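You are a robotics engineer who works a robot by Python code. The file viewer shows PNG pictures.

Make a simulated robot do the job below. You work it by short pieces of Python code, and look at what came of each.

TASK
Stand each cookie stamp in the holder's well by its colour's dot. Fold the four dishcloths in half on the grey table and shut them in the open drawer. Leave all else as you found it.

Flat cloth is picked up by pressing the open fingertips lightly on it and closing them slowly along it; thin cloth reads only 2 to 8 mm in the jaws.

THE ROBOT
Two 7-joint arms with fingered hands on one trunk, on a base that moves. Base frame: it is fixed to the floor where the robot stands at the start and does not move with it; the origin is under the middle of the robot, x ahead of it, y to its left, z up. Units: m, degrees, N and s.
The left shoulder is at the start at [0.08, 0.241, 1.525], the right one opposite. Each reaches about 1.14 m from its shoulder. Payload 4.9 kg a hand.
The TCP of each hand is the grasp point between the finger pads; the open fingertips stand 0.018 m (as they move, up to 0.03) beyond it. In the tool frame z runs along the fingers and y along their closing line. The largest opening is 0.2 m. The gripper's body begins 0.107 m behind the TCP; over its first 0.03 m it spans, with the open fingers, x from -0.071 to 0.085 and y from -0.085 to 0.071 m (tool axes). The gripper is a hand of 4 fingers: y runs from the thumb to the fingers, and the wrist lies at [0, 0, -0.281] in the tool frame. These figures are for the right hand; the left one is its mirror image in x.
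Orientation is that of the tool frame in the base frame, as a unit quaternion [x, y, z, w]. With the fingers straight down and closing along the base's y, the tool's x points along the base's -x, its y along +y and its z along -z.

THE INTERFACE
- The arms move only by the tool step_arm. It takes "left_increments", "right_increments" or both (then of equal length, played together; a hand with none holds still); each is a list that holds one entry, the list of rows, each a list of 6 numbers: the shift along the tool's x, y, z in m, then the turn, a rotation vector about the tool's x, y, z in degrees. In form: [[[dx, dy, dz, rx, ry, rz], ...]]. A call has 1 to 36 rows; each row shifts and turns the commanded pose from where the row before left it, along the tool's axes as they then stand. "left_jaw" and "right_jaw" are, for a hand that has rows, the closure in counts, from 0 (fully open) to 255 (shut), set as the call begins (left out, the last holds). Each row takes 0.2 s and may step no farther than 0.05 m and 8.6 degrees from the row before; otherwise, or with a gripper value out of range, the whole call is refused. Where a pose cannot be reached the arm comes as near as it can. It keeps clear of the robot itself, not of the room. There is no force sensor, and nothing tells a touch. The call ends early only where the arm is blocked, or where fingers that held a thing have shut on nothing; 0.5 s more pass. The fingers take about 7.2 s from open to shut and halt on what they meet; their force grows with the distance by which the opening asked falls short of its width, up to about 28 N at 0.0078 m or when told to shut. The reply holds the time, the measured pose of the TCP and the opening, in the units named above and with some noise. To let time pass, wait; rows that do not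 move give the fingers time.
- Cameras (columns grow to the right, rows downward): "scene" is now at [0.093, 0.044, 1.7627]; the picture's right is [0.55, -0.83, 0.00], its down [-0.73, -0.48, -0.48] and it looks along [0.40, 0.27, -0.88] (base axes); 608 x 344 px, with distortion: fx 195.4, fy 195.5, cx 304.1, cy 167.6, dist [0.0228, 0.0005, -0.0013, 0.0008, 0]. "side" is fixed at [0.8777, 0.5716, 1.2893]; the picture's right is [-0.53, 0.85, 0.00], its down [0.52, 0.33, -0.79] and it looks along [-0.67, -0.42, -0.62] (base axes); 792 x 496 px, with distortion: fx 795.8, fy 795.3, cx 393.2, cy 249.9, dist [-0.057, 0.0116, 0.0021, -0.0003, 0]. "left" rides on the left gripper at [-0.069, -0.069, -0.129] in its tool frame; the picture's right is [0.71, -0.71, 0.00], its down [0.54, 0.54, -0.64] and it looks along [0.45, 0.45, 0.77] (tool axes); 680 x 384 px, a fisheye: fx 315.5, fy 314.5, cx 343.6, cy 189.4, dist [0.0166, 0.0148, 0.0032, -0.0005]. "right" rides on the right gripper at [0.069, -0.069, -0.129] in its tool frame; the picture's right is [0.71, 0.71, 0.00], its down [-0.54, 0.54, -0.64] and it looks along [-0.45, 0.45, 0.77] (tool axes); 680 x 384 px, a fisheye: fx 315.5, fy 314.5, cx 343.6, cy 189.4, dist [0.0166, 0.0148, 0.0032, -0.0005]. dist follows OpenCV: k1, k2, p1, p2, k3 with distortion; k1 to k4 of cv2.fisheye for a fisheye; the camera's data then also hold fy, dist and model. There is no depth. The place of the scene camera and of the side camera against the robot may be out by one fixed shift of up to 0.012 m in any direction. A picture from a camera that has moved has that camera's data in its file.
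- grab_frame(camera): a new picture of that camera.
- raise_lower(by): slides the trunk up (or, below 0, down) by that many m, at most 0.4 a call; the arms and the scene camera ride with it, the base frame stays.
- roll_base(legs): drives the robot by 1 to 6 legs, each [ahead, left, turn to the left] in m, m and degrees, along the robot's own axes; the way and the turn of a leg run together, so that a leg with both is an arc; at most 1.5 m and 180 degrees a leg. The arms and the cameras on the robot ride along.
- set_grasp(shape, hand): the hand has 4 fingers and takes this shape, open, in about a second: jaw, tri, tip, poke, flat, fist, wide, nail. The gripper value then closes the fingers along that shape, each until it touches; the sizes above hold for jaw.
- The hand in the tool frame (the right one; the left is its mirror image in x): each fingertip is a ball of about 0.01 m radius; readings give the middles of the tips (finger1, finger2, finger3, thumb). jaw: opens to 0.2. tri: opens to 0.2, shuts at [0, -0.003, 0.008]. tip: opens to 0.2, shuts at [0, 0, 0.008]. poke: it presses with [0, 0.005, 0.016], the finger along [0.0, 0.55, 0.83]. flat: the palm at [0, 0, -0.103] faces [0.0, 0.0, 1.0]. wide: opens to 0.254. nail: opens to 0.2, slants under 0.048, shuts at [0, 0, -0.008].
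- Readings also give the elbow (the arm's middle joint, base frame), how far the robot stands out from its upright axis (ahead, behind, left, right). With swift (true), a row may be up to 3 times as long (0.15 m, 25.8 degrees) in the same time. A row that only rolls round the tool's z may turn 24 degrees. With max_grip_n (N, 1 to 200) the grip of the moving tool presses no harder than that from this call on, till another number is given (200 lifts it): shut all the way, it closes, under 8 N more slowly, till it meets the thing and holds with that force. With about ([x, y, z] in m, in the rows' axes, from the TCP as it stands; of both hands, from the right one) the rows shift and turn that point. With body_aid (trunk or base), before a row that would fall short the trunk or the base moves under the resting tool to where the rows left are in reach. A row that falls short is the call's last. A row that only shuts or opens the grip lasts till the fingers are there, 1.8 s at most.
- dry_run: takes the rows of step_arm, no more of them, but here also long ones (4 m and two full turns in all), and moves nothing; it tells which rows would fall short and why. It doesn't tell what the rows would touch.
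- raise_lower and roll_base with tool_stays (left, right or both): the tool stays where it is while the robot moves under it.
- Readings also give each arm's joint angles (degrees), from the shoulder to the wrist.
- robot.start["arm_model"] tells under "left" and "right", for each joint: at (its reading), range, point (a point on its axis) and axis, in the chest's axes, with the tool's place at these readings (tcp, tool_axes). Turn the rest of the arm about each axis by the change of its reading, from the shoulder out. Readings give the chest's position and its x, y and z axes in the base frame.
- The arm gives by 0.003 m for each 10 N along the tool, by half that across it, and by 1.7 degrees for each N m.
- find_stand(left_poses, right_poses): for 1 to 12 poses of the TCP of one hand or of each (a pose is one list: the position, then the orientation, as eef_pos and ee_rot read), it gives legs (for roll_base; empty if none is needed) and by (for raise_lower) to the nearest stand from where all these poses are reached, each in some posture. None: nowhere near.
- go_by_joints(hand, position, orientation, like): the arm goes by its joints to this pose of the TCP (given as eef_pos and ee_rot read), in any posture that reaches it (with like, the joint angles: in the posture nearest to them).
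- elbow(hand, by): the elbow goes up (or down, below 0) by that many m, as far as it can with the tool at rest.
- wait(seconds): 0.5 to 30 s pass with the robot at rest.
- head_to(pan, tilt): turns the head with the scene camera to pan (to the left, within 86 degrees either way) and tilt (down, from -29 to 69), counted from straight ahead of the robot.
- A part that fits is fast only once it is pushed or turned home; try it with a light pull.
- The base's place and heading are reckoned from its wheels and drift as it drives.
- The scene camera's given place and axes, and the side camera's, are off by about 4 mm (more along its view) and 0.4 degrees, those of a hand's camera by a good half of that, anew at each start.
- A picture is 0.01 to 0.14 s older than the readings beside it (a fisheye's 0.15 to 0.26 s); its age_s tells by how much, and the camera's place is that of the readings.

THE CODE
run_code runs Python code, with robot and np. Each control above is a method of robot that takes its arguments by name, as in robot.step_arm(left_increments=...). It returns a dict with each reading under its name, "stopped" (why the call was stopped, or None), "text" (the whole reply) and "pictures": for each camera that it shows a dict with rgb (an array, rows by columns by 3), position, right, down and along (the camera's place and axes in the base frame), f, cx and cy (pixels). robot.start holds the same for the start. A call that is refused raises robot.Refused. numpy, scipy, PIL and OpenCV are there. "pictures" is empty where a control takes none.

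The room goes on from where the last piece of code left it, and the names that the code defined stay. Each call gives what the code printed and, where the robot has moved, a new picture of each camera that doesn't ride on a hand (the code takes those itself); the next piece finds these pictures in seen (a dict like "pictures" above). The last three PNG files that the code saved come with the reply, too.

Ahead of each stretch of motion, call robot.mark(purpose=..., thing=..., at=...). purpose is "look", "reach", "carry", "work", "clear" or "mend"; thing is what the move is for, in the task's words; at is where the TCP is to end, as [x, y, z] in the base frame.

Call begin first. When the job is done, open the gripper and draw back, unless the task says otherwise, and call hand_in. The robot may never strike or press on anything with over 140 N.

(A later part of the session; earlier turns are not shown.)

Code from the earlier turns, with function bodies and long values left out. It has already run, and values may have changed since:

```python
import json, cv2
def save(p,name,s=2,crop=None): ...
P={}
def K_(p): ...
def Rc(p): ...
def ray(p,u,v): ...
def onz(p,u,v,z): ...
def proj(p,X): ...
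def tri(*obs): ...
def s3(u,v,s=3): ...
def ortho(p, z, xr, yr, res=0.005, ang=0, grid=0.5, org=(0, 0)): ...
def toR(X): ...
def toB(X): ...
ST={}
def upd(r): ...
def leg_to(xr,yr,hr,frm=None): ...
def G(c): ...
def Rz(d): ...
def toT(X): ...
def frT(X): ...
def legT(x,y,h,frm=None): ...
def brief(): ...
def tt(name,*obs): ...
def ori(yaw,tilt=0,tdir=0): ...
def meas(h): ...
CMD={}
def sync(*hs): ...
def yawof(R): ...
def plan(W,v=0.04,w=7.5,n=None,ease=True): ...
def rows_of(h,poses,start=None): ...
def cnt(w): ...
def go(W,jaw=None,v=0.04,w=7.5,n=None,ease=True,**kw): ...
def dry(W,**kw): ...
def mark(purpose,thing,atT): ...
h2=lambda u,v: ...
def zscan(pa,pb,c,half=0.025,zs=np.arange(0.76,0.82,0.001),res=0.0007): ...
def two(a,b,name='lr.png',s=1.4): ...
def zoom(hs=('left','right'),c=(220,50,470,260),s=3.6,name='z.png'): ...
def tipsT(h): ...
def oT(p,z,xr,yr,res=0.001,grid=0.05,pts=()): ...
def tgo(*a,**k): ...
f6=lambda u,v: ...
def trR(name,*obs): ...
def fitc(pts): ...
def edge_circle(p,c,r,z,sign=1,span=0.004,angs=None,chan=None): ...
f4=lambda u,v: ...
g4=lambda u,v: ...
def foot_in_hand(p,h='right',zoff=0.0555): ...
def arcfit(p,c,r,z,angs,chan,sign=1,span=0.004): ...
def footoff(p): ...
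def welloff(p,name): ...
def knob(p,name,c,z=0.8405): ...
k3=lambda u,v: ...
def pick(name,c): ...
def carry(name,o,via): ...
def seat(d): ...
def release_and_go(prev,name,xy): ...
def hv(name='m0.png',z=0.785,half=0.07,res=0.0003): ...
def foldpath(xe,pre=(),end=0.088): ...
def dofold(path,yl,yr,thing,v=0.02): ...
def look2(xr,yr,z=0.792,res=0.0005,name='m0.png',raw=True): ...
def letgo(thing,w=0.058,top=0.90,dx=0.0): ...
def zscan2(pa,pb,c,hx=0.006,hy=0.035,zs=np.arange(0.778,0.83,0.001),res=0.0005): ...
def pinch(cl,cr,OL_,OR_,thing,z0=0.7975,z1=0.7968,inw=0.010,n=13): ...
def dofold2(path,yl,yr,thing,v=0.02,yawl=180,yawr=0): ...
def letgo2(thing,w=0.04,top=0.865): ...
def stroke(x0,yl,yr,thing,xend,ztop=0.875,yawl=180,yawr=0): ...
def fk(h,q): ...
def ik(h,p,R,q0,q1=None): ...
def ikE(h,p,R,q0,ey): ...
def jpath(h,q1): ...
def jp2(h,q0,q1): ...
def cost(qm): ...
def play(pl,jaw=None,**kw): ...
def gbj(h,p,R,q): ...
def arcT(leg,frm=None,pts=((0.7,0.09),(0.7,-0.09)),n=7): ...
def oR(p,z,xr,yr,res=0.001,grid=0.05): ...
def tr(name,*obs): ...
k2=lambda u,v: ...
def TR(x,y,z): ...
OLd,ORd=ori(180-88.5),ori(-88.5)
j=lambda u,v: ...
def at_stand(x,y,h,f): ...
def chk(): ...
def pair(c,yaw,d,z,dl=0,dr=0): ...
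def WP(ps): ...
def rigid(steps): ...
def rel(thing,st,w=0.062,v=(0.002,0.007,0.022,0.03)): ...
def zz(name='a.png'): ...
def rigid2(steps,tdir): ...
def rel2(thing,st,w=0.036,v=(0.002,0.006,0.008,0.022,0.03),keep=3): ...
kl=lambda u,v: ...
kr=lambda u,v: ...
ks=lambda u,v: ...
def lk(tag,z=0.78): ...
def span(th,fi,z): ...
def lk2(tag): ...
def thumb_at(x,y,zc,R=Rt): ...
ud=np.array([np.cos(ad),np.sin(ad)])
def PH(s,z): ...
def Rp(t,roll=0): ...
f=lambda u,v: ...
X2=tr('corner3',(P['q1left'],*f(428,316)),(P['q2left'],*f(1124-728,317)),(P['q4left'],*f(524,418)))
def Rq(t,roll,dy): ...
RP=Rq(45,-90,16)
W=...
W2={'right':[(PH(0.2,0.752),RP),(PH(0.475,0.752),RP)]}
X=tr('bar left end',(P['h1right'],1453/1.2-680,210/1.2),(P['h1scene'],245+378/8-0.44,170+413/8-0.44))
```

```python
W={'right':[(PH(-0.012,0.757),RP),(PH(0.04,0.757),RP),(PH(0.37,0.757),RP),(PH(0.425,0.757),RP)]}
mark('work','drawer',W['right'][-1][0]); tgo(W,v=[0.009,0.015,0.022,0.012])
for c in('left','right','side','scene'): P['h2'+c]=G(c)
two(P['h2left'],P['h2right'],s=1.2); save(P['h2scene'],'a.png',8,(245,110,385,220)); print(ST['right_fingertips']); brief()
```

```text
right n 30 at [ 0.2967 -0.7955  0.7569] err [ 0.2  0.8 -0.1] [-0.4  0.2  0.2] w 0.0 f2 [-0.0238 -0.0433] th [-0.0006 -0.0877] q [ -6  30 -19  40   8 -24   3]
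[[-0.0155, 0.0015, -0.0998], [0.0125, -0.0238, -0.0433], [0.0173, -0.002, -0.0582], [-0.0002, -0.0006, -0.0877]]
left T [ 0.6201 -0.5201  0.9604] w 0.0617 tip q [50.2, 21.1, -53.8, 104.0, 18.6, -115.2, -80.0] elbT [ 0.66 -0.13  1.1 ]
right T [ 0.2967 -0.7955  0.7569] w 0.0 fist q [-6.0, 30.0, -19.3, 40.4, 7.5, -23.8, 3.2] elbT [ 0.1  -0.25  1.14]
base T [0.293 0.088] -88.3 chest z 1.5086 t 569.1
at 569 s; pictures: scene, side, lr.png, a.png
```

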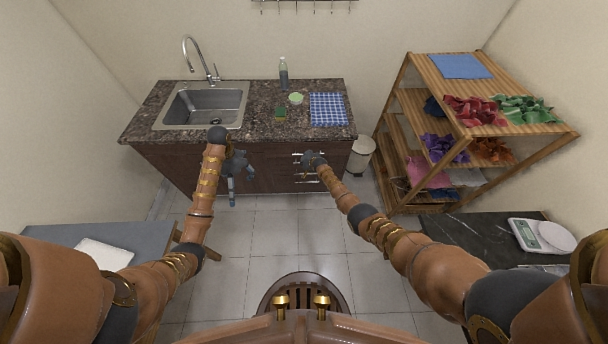

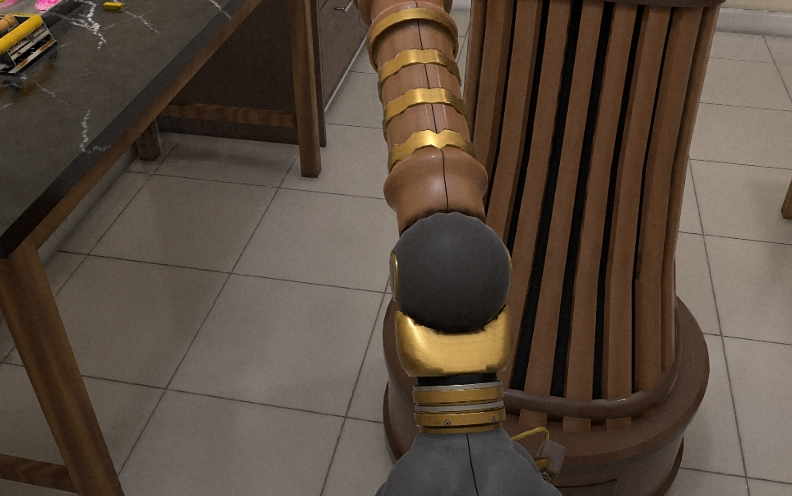

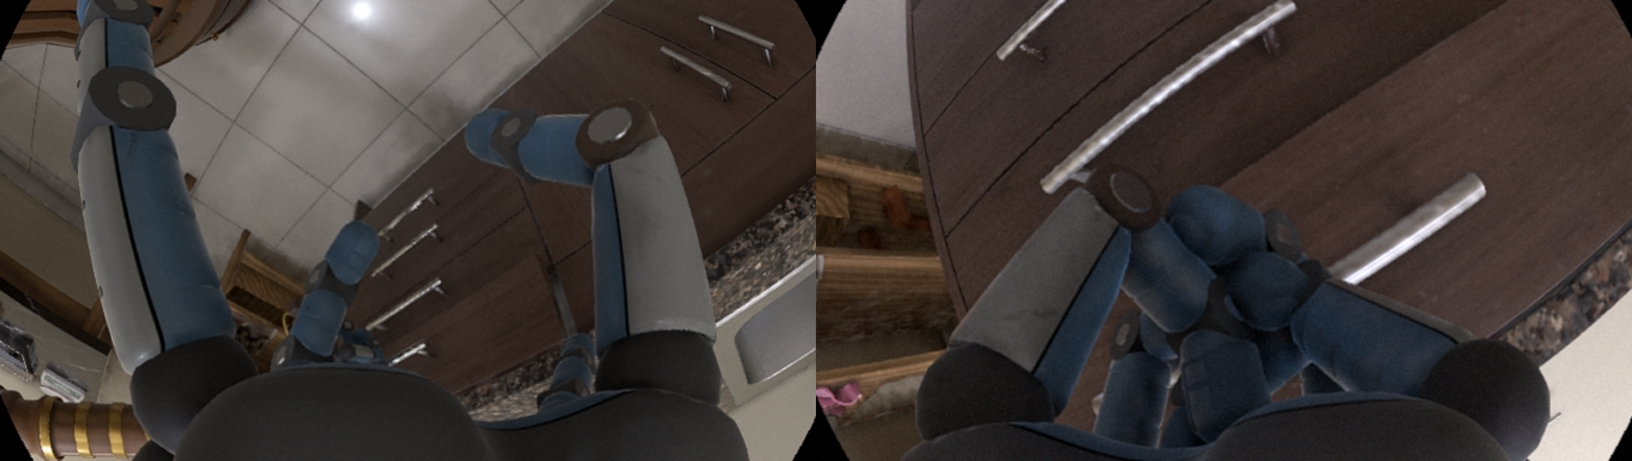

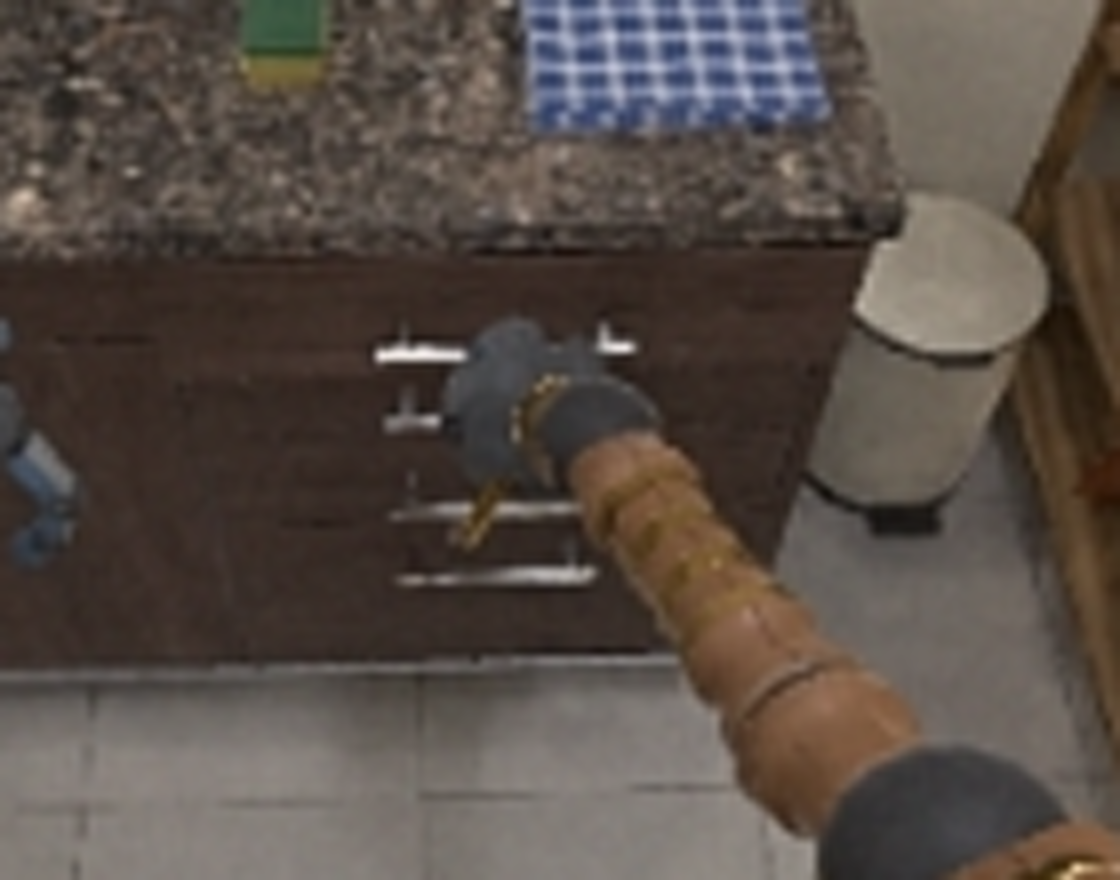

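```python
def crop(p,box,s,g=2.0): return cv2.resize(np.clip(p['rgb'][box[1]:box[3],box[0]:box[2]].astype(float)*g,0,255).astype(np.uint8),None,fx=s,fy=s,interpolation=cv2.INTER_CUBIC)
save(crop(P['h2left'],(410,170,510,300),7),'a.png',1)
im=oR(P['h2left'],0.735,(0.76,0.94),(0.46,0.68),0.00025,0.02); save(np.clip(im.astype(float)*1.8,0,255).astype(np.uint8),'b.png',1)
```

```text
at 569 s; pictures: a.png, b.png
```

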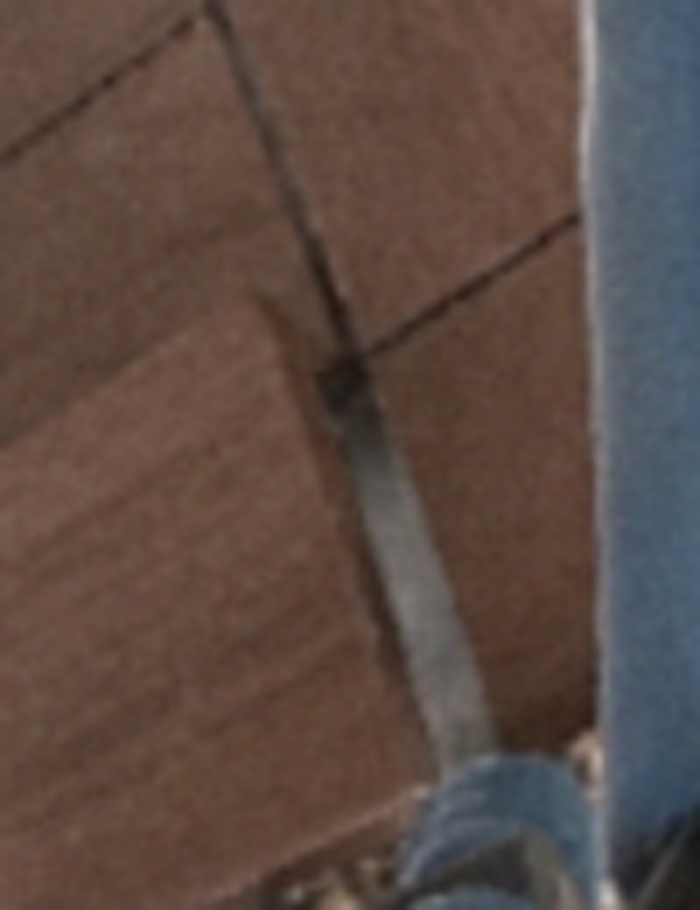

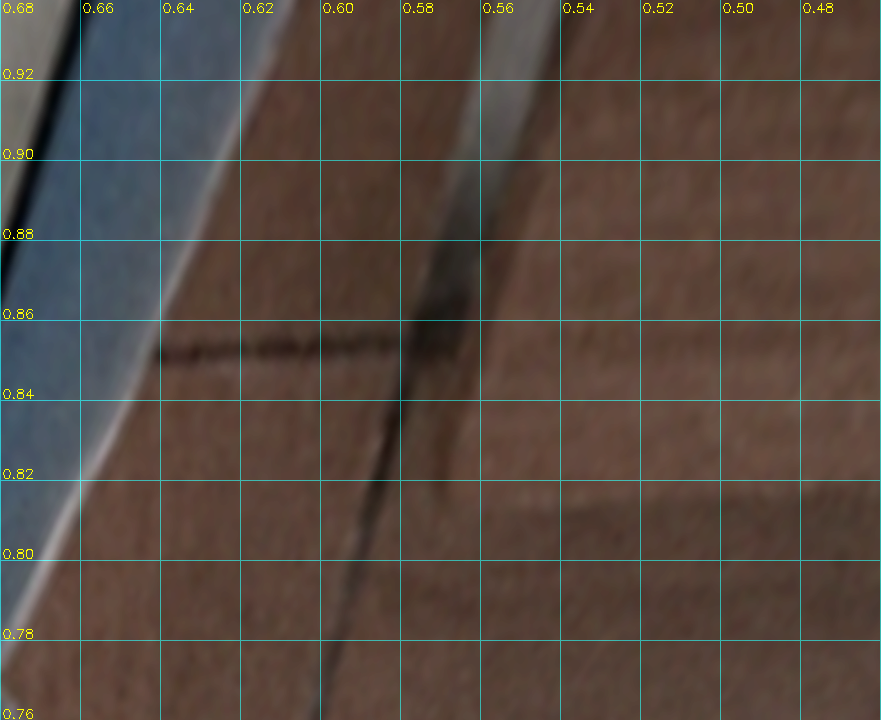

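```python
mark('work','drawer',PH(0.468,0.757))
r=upd(robot.raise_lower(by=-0.08,tool_stays='right')); sync(); brief()
W={'right':[(PH(0.455,0.757),RP),(PH(0.468,0.757),RP)]}
dry(W,v=0.005)
tgo(W,v=[0.008,0.004])
for c in('left','right','side','scene'): P['h3'+c]=G(c)
two(P['h3left'],P['h3right'],s=1.2); print(ST['right_fingertips'])
im=oR(P['h3left'],0.735,(0.76,0.94),(0.46,0.68),0.00025,0.02); save(np.clip(im.astype(float)*1.8,0,255).astype(np.uint8),'b.png',1)
```

```text
left T [ 0.6205 -0.5203  0.8811] w 0.0617 tip q [50.2, 21.4, -53.9, 104.0, 18.8, -115.3, -79.9] elbT [ 0.66 -0.13  1.02]
right T [ 0.2961 -0.7958  0.7574] w 0.0 fist q [-2.0, 25.1, -20.6, 60.4, 6.2, -38.7, 3.2] elbT [ 0.09 -0.22  1.04]
base T [0.293 0.088] -88.3 chest z 1.4286 t 571.0
11 every row is in reach
right fingertips at the last pose, as now bent (base frame): [[0.631, 0.527, 0.828], [0.628, 0.563, 0.77], [0.629, 0.571, 0.796], [0.625, 0.545, 0.817]]
right n 9 at [ 0.2982 -0.8379  0.756 ] err [-0.8  1.3 -1. ] [-0.3  0.1 -0.2] w 0.0 f2 [-0.0238 -0.0433] th [-0.0013 -0.0874] q [ -4  33 -20  48   9 -34   3]
[[-0.017, 0.0021, -0.1003], [0.0125, -0.0238, -0.0433], [0.0173, -0.002, -0.0582], [0.0009, -0.0013, -0.0874]]
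at 573 s; pictures: scene, side, lr.png, b.png
```

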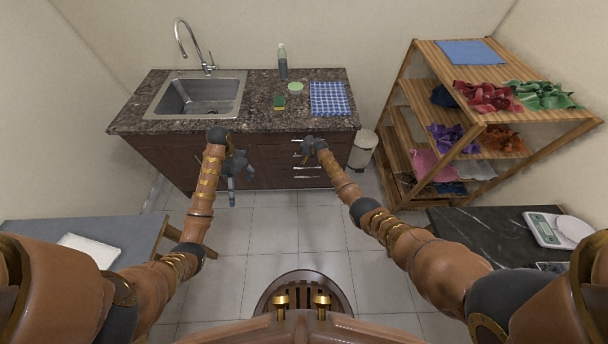

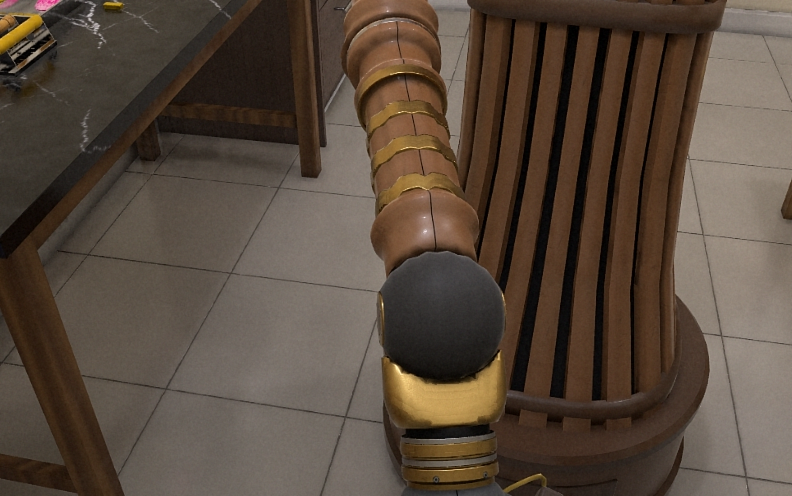

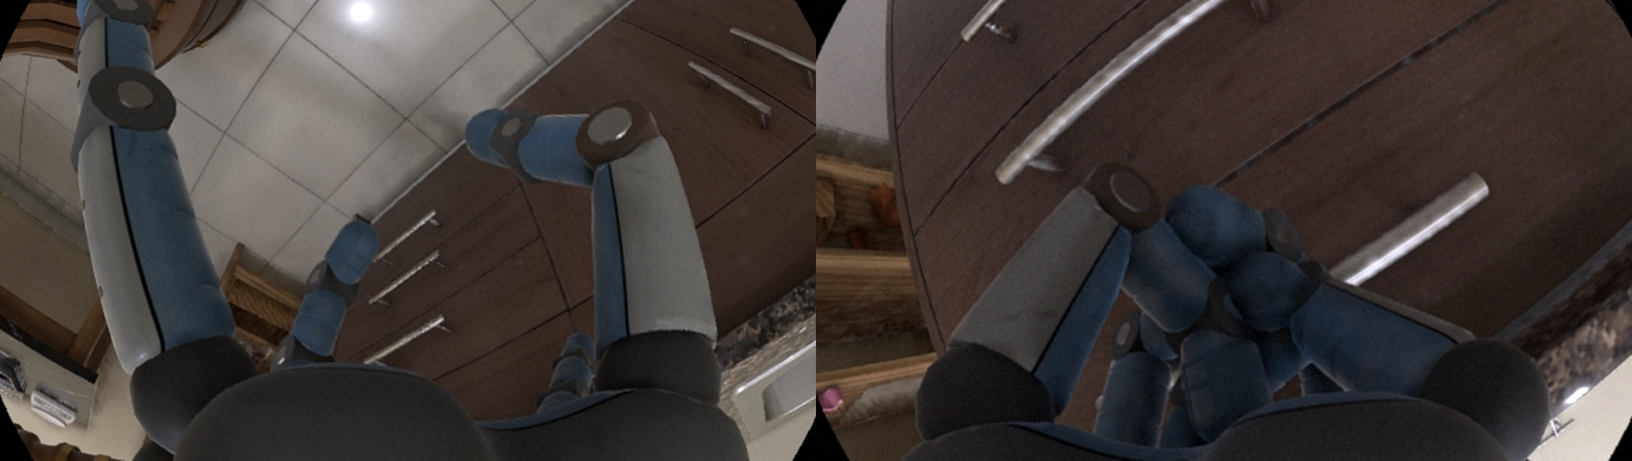

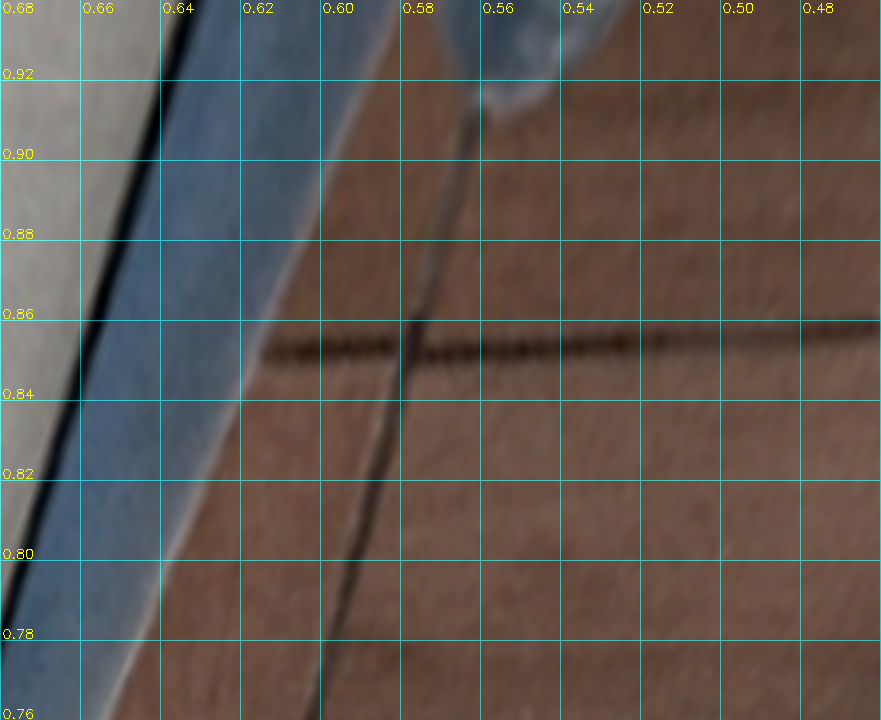

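```python
mark('work','drawer',PH(0.473,0.757))
tgo({'right':[(PH(0.473,0.757),RP)]},n=2,ease=False)
for c in('left','right'): P['h4'+c]=G(c)
print(ST['right_fingertips'])
save(np.clip(np.hstack([oR(P[k],0.735,(0.82,0.90),(0.50,0.64),0.0002,0.02) for k in('h3left','h4left')]).astype(float)*1.8,0,255).astype(np.uint8),'b.png',1)
two(P['h3right'],P['h4right'],s=1.2)
```

```text
right n 2 at [ 0.2981 -0.8389  0.7562] err [-1.2  5.3 -0.8] [-1.1 -0.  -0. ] w 0.0 f2 [-0.0238 -0.0433] th [-0.0023 -0.0874] q [ -4  33 -20  47   9 -33   3]
[[-0.0169, 0.0021, -0.101], [0.0125, -0.0238, -0.0433], [0.0168, -0.0021, -0.0586], [0.0003, -0.0023, -0.0874]]
at 574 s; pictures: scene, side, b.png, lr.png
```

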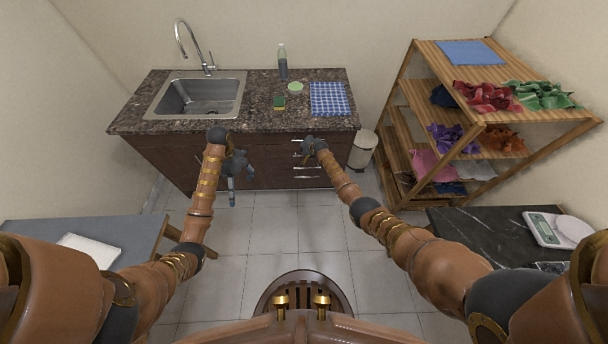

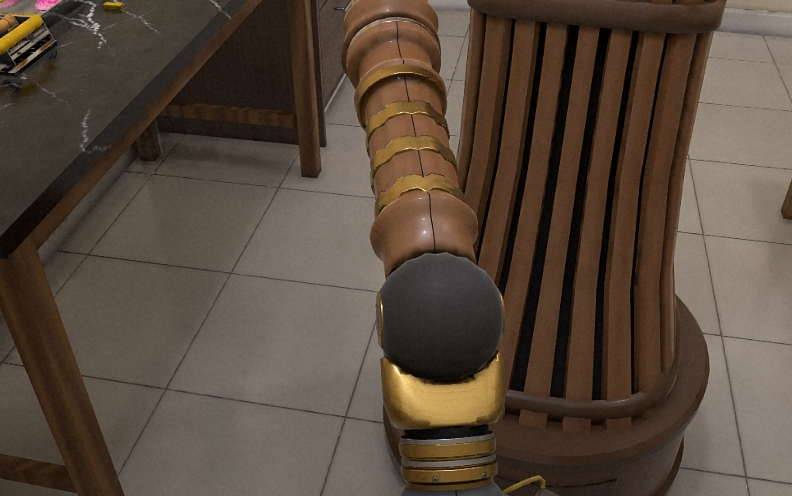

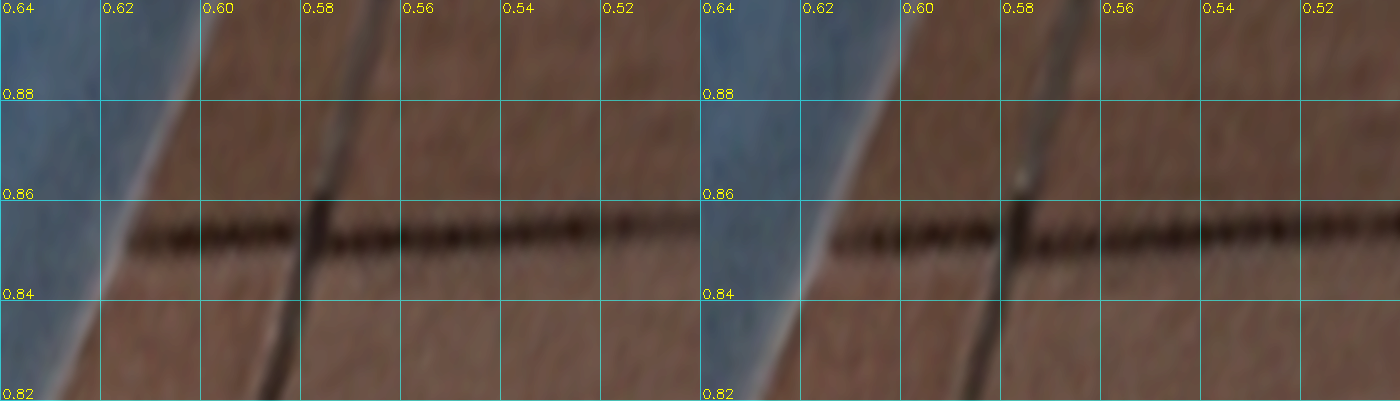

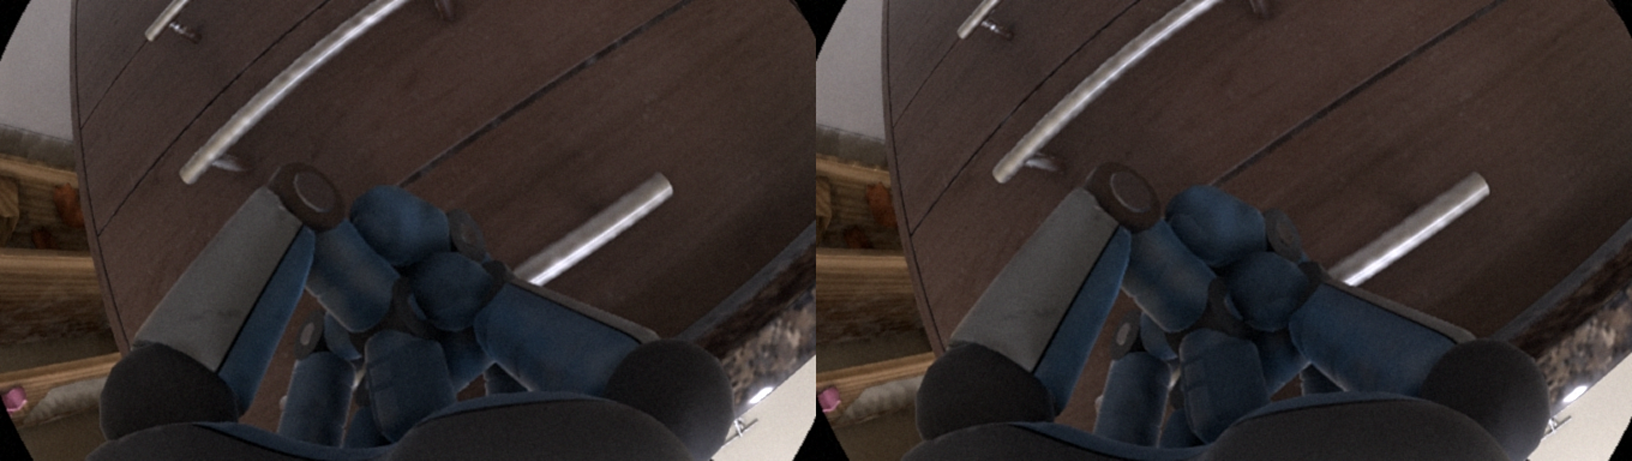

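```python
pl_,Rl_=CMD['left']
W={'right':[(PH(0.42,0.762),RP),(TR(0.55,0.20,0.85),Rq(28,-75,10))],'left':[(pl_+[0,-0.002,-0.002],Rl_),(TR(0.53,0.60,0.86),ori(180-88.5,12,92))]}
dry(W)
mark('clear','drawer',W['right'][-1][0]); tgo(W,v=[0.02,0.035],jaw={'left':0.16})
r=upd(robot.set_grasp(shape='jaw',hand='right')); sync(); brief()
for c in('left','right','side','scene'): P['f'+c]=G(c)
two(P['fleft'],P['fright'],s=1.2); save(P['fscene'],'a.png',2.5)
```

```text
10 every row is in reach
left fingertips at the last pose, as now bent (base frame): [[0.139, 0.695, 0.842], [0.29, 0.715, 0.851], [0.402, 0.807, 0.902], [0.259, 0.79, 0.852]]
right fingertips at the last pose, as now bent (base frame): [[0.414, 0.352, 0.943], [0.4, 0.368, 0.876], [0.402, 0.383, 0.9], [0.404, 0.364, 0.927]]
right n 12 at [ 0.2003 -0.5507  0.8508] err [ 0.3 -0.7  0.8] [ 0.   0.  -0.5] w 0.0 f2 [-0.0238 -0.0433] th [-0.0009 -0.087 ] q [  5  -1 -19 113  -1 -84 -13]
left n 12 at [ 0.599  -0.5295  0.8595] err [-1.   0.5 -0.5] [ 0. -0. -0.] w 0.1586 f2 [0.0898 0.0087] th [-0.0905  0.0083] q [  56   12  -57  109   10 -103  -85]
left T [ 0.5993 -0.5296  0.8594] w 0.1586 tip q [55.6, 11.8, -56.9, 109.3, 9.7, -103.3, -85.1] elbT [ 0.62 -0.08  1.  ]
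right T [ 0.2005 -0.551   0.8506] w 0.192 jaw q [5.2, -0.5, -18.7, 112.9, -1.2, -84.4, -13.1] elbT [ 0.07 -0.04  0.98]
base T [0.293 0.088] -88.3 chest z 1.4285 t 578.0
at 578 s; pictures: scene, side, lr.png, a.png
```

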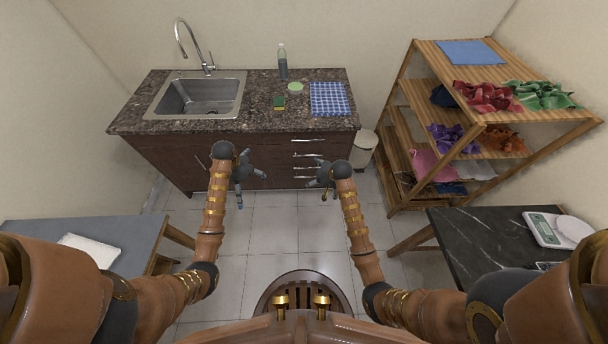

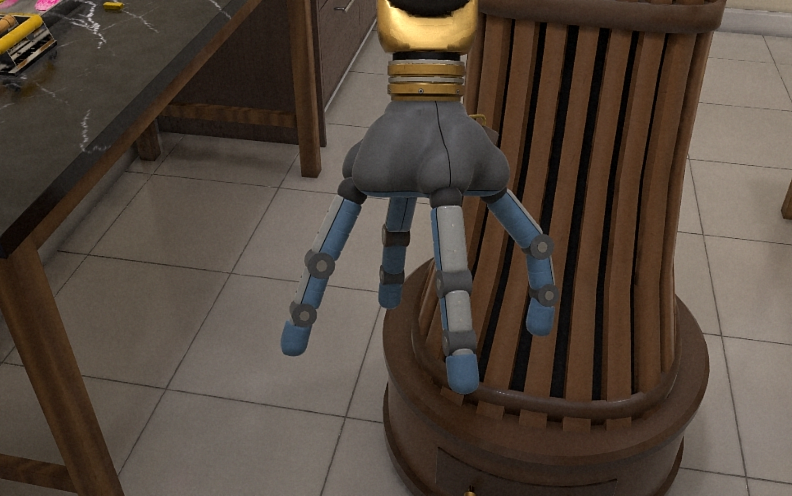

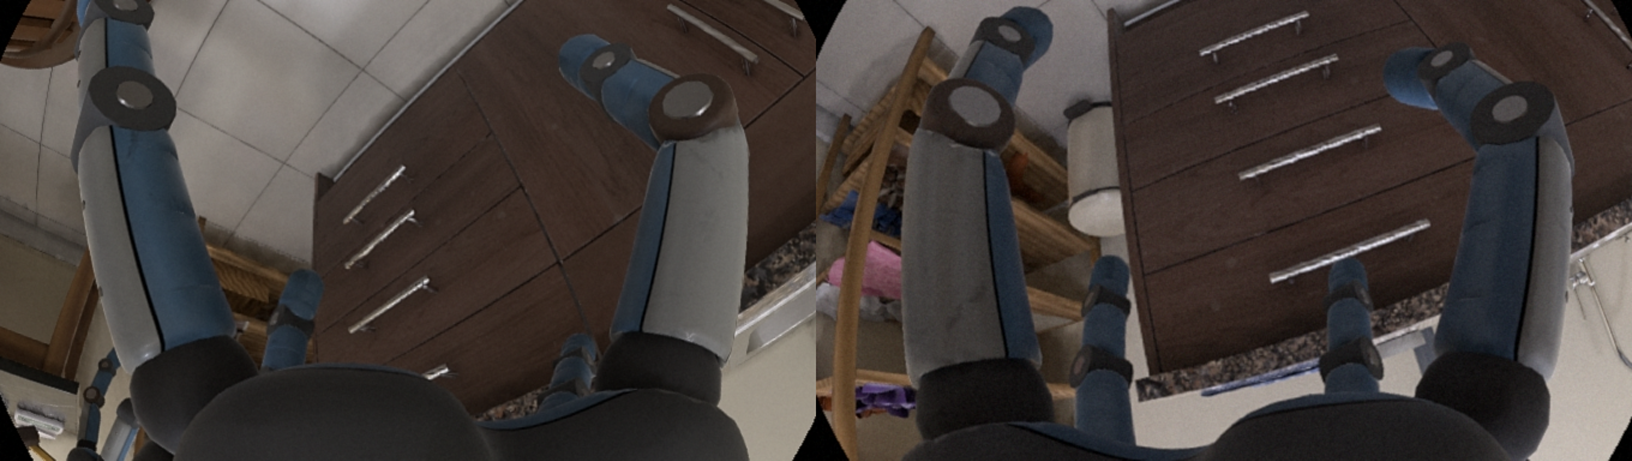

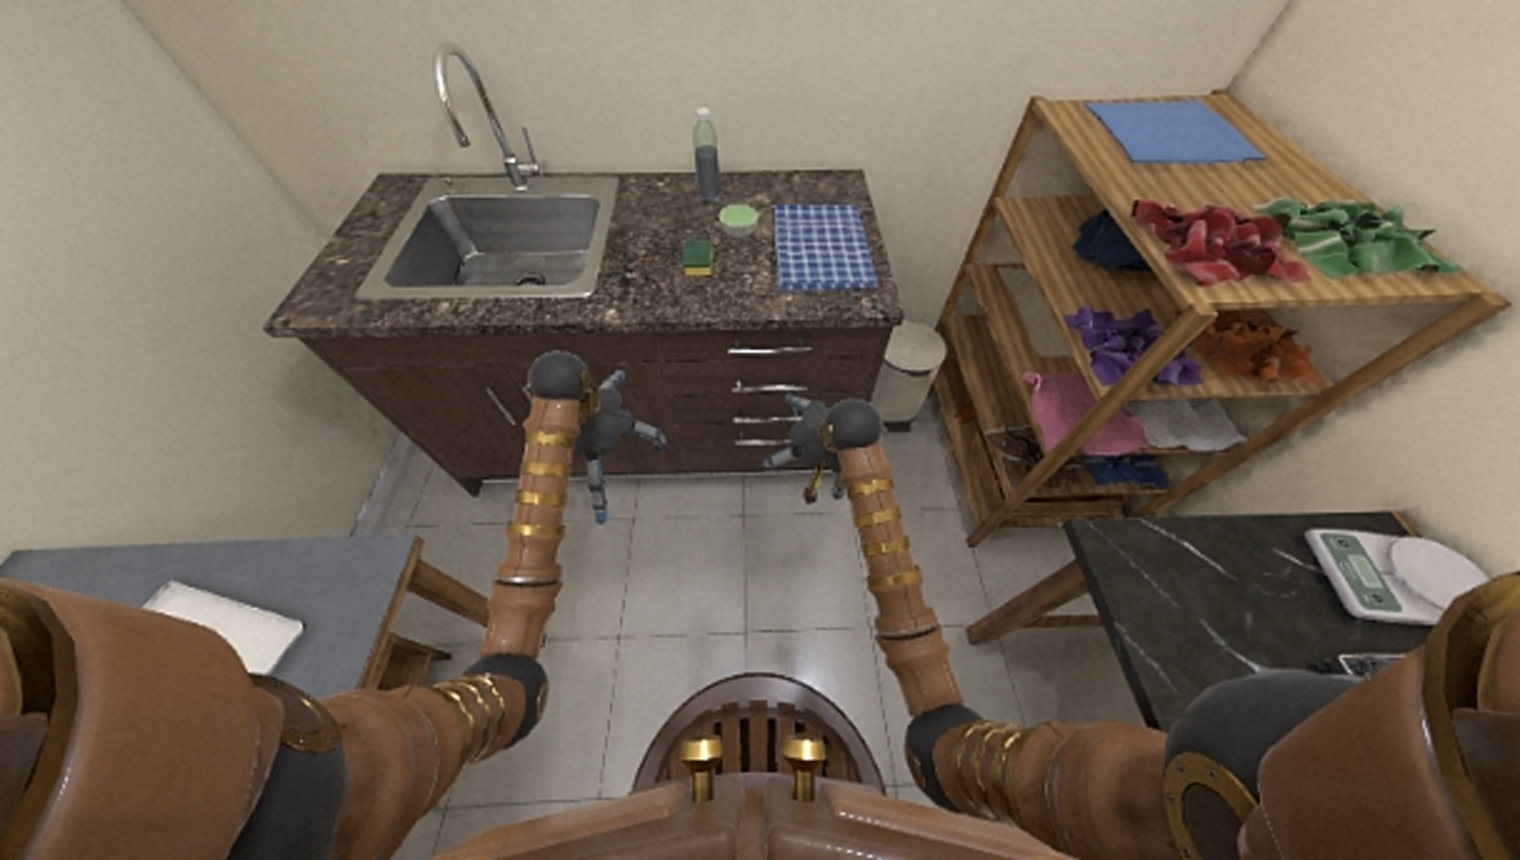

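```python
mark('look','cookie stamps',CMD['right'][0])
r=upd(robot.head_to(pan=84,tilt=42)); p=G('scene'); save(p,'a.png',2.5)
uv=proj(p,np.array(frT([1.05,0.17,0.82])))[0]; print(uv)
u,v=int(uv[0]),int(uv[1]); save(p,'b.png',9,(max(u-55,0),max(v-40,0),u+55,v+40))
```

```text
[271.9063 207.5281]
at 580 s; pictures: scene, side, a.png, b.png
```

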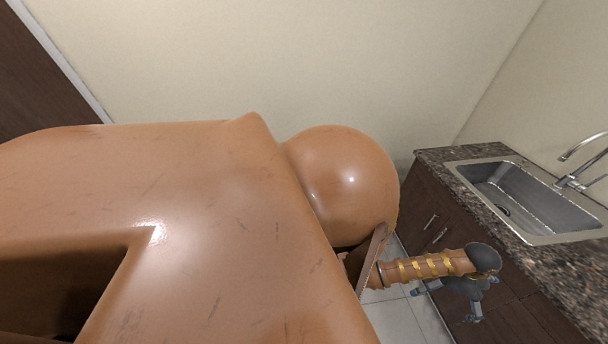

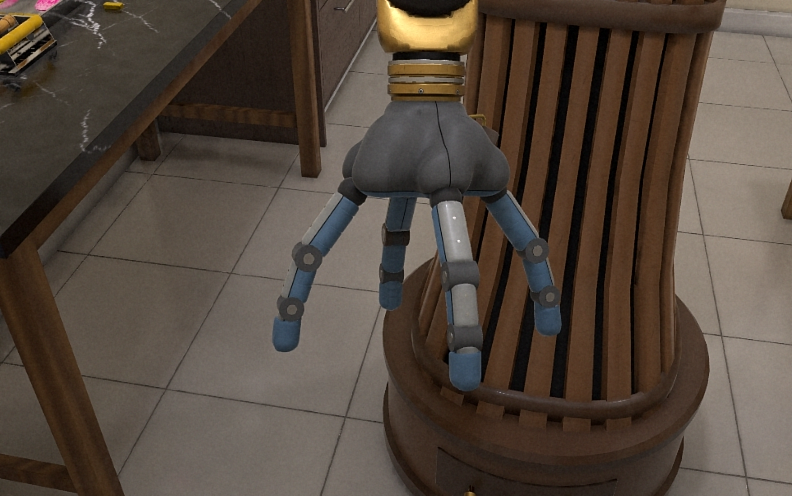

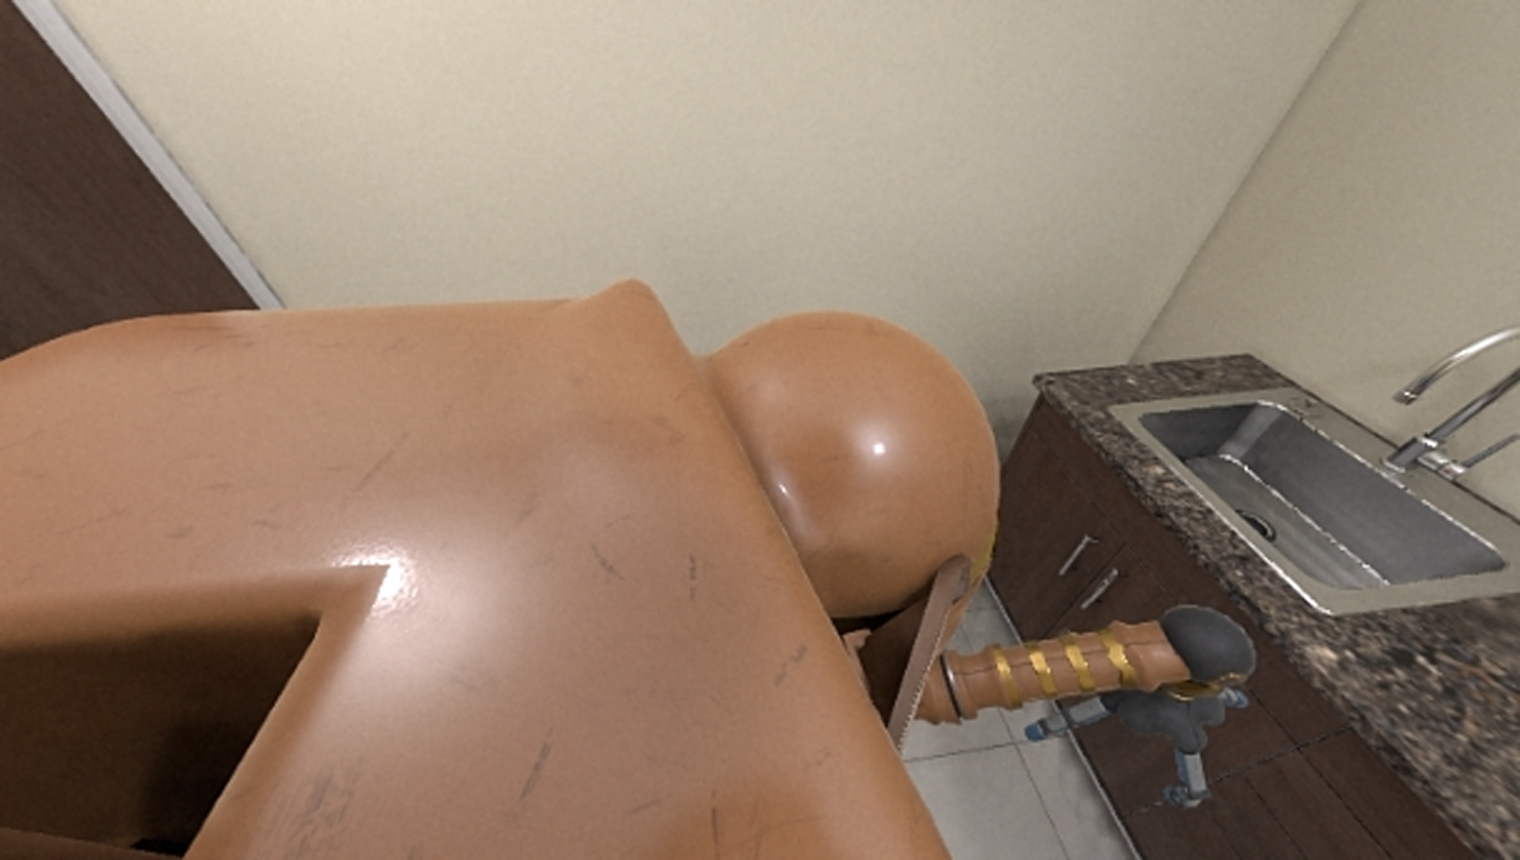

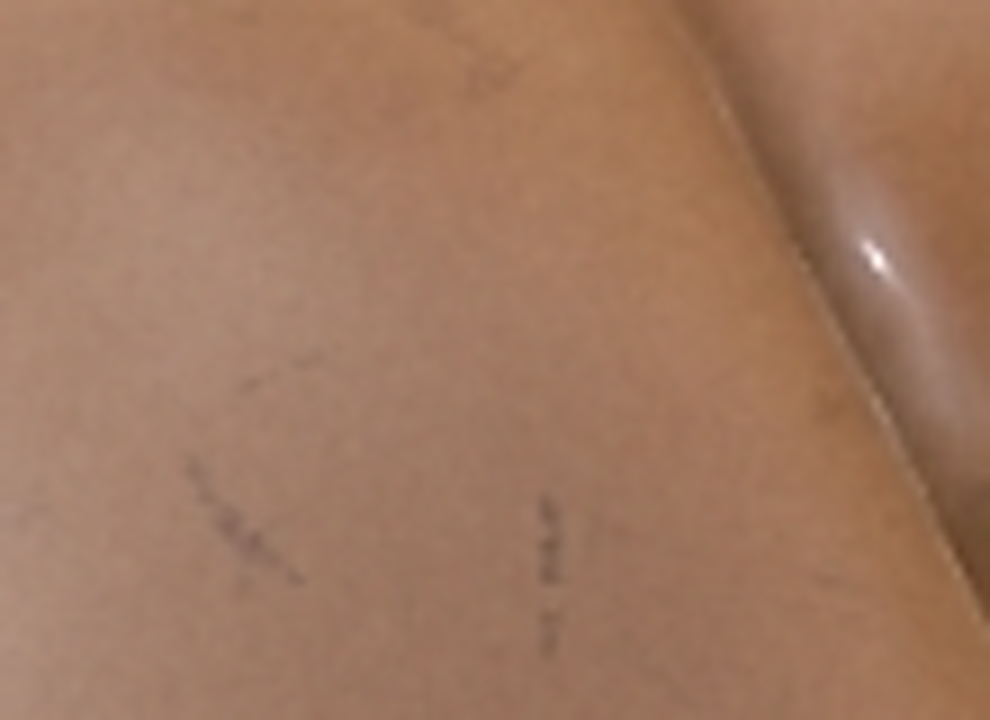

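Request:
hand_in()

```text
Handed in.
```

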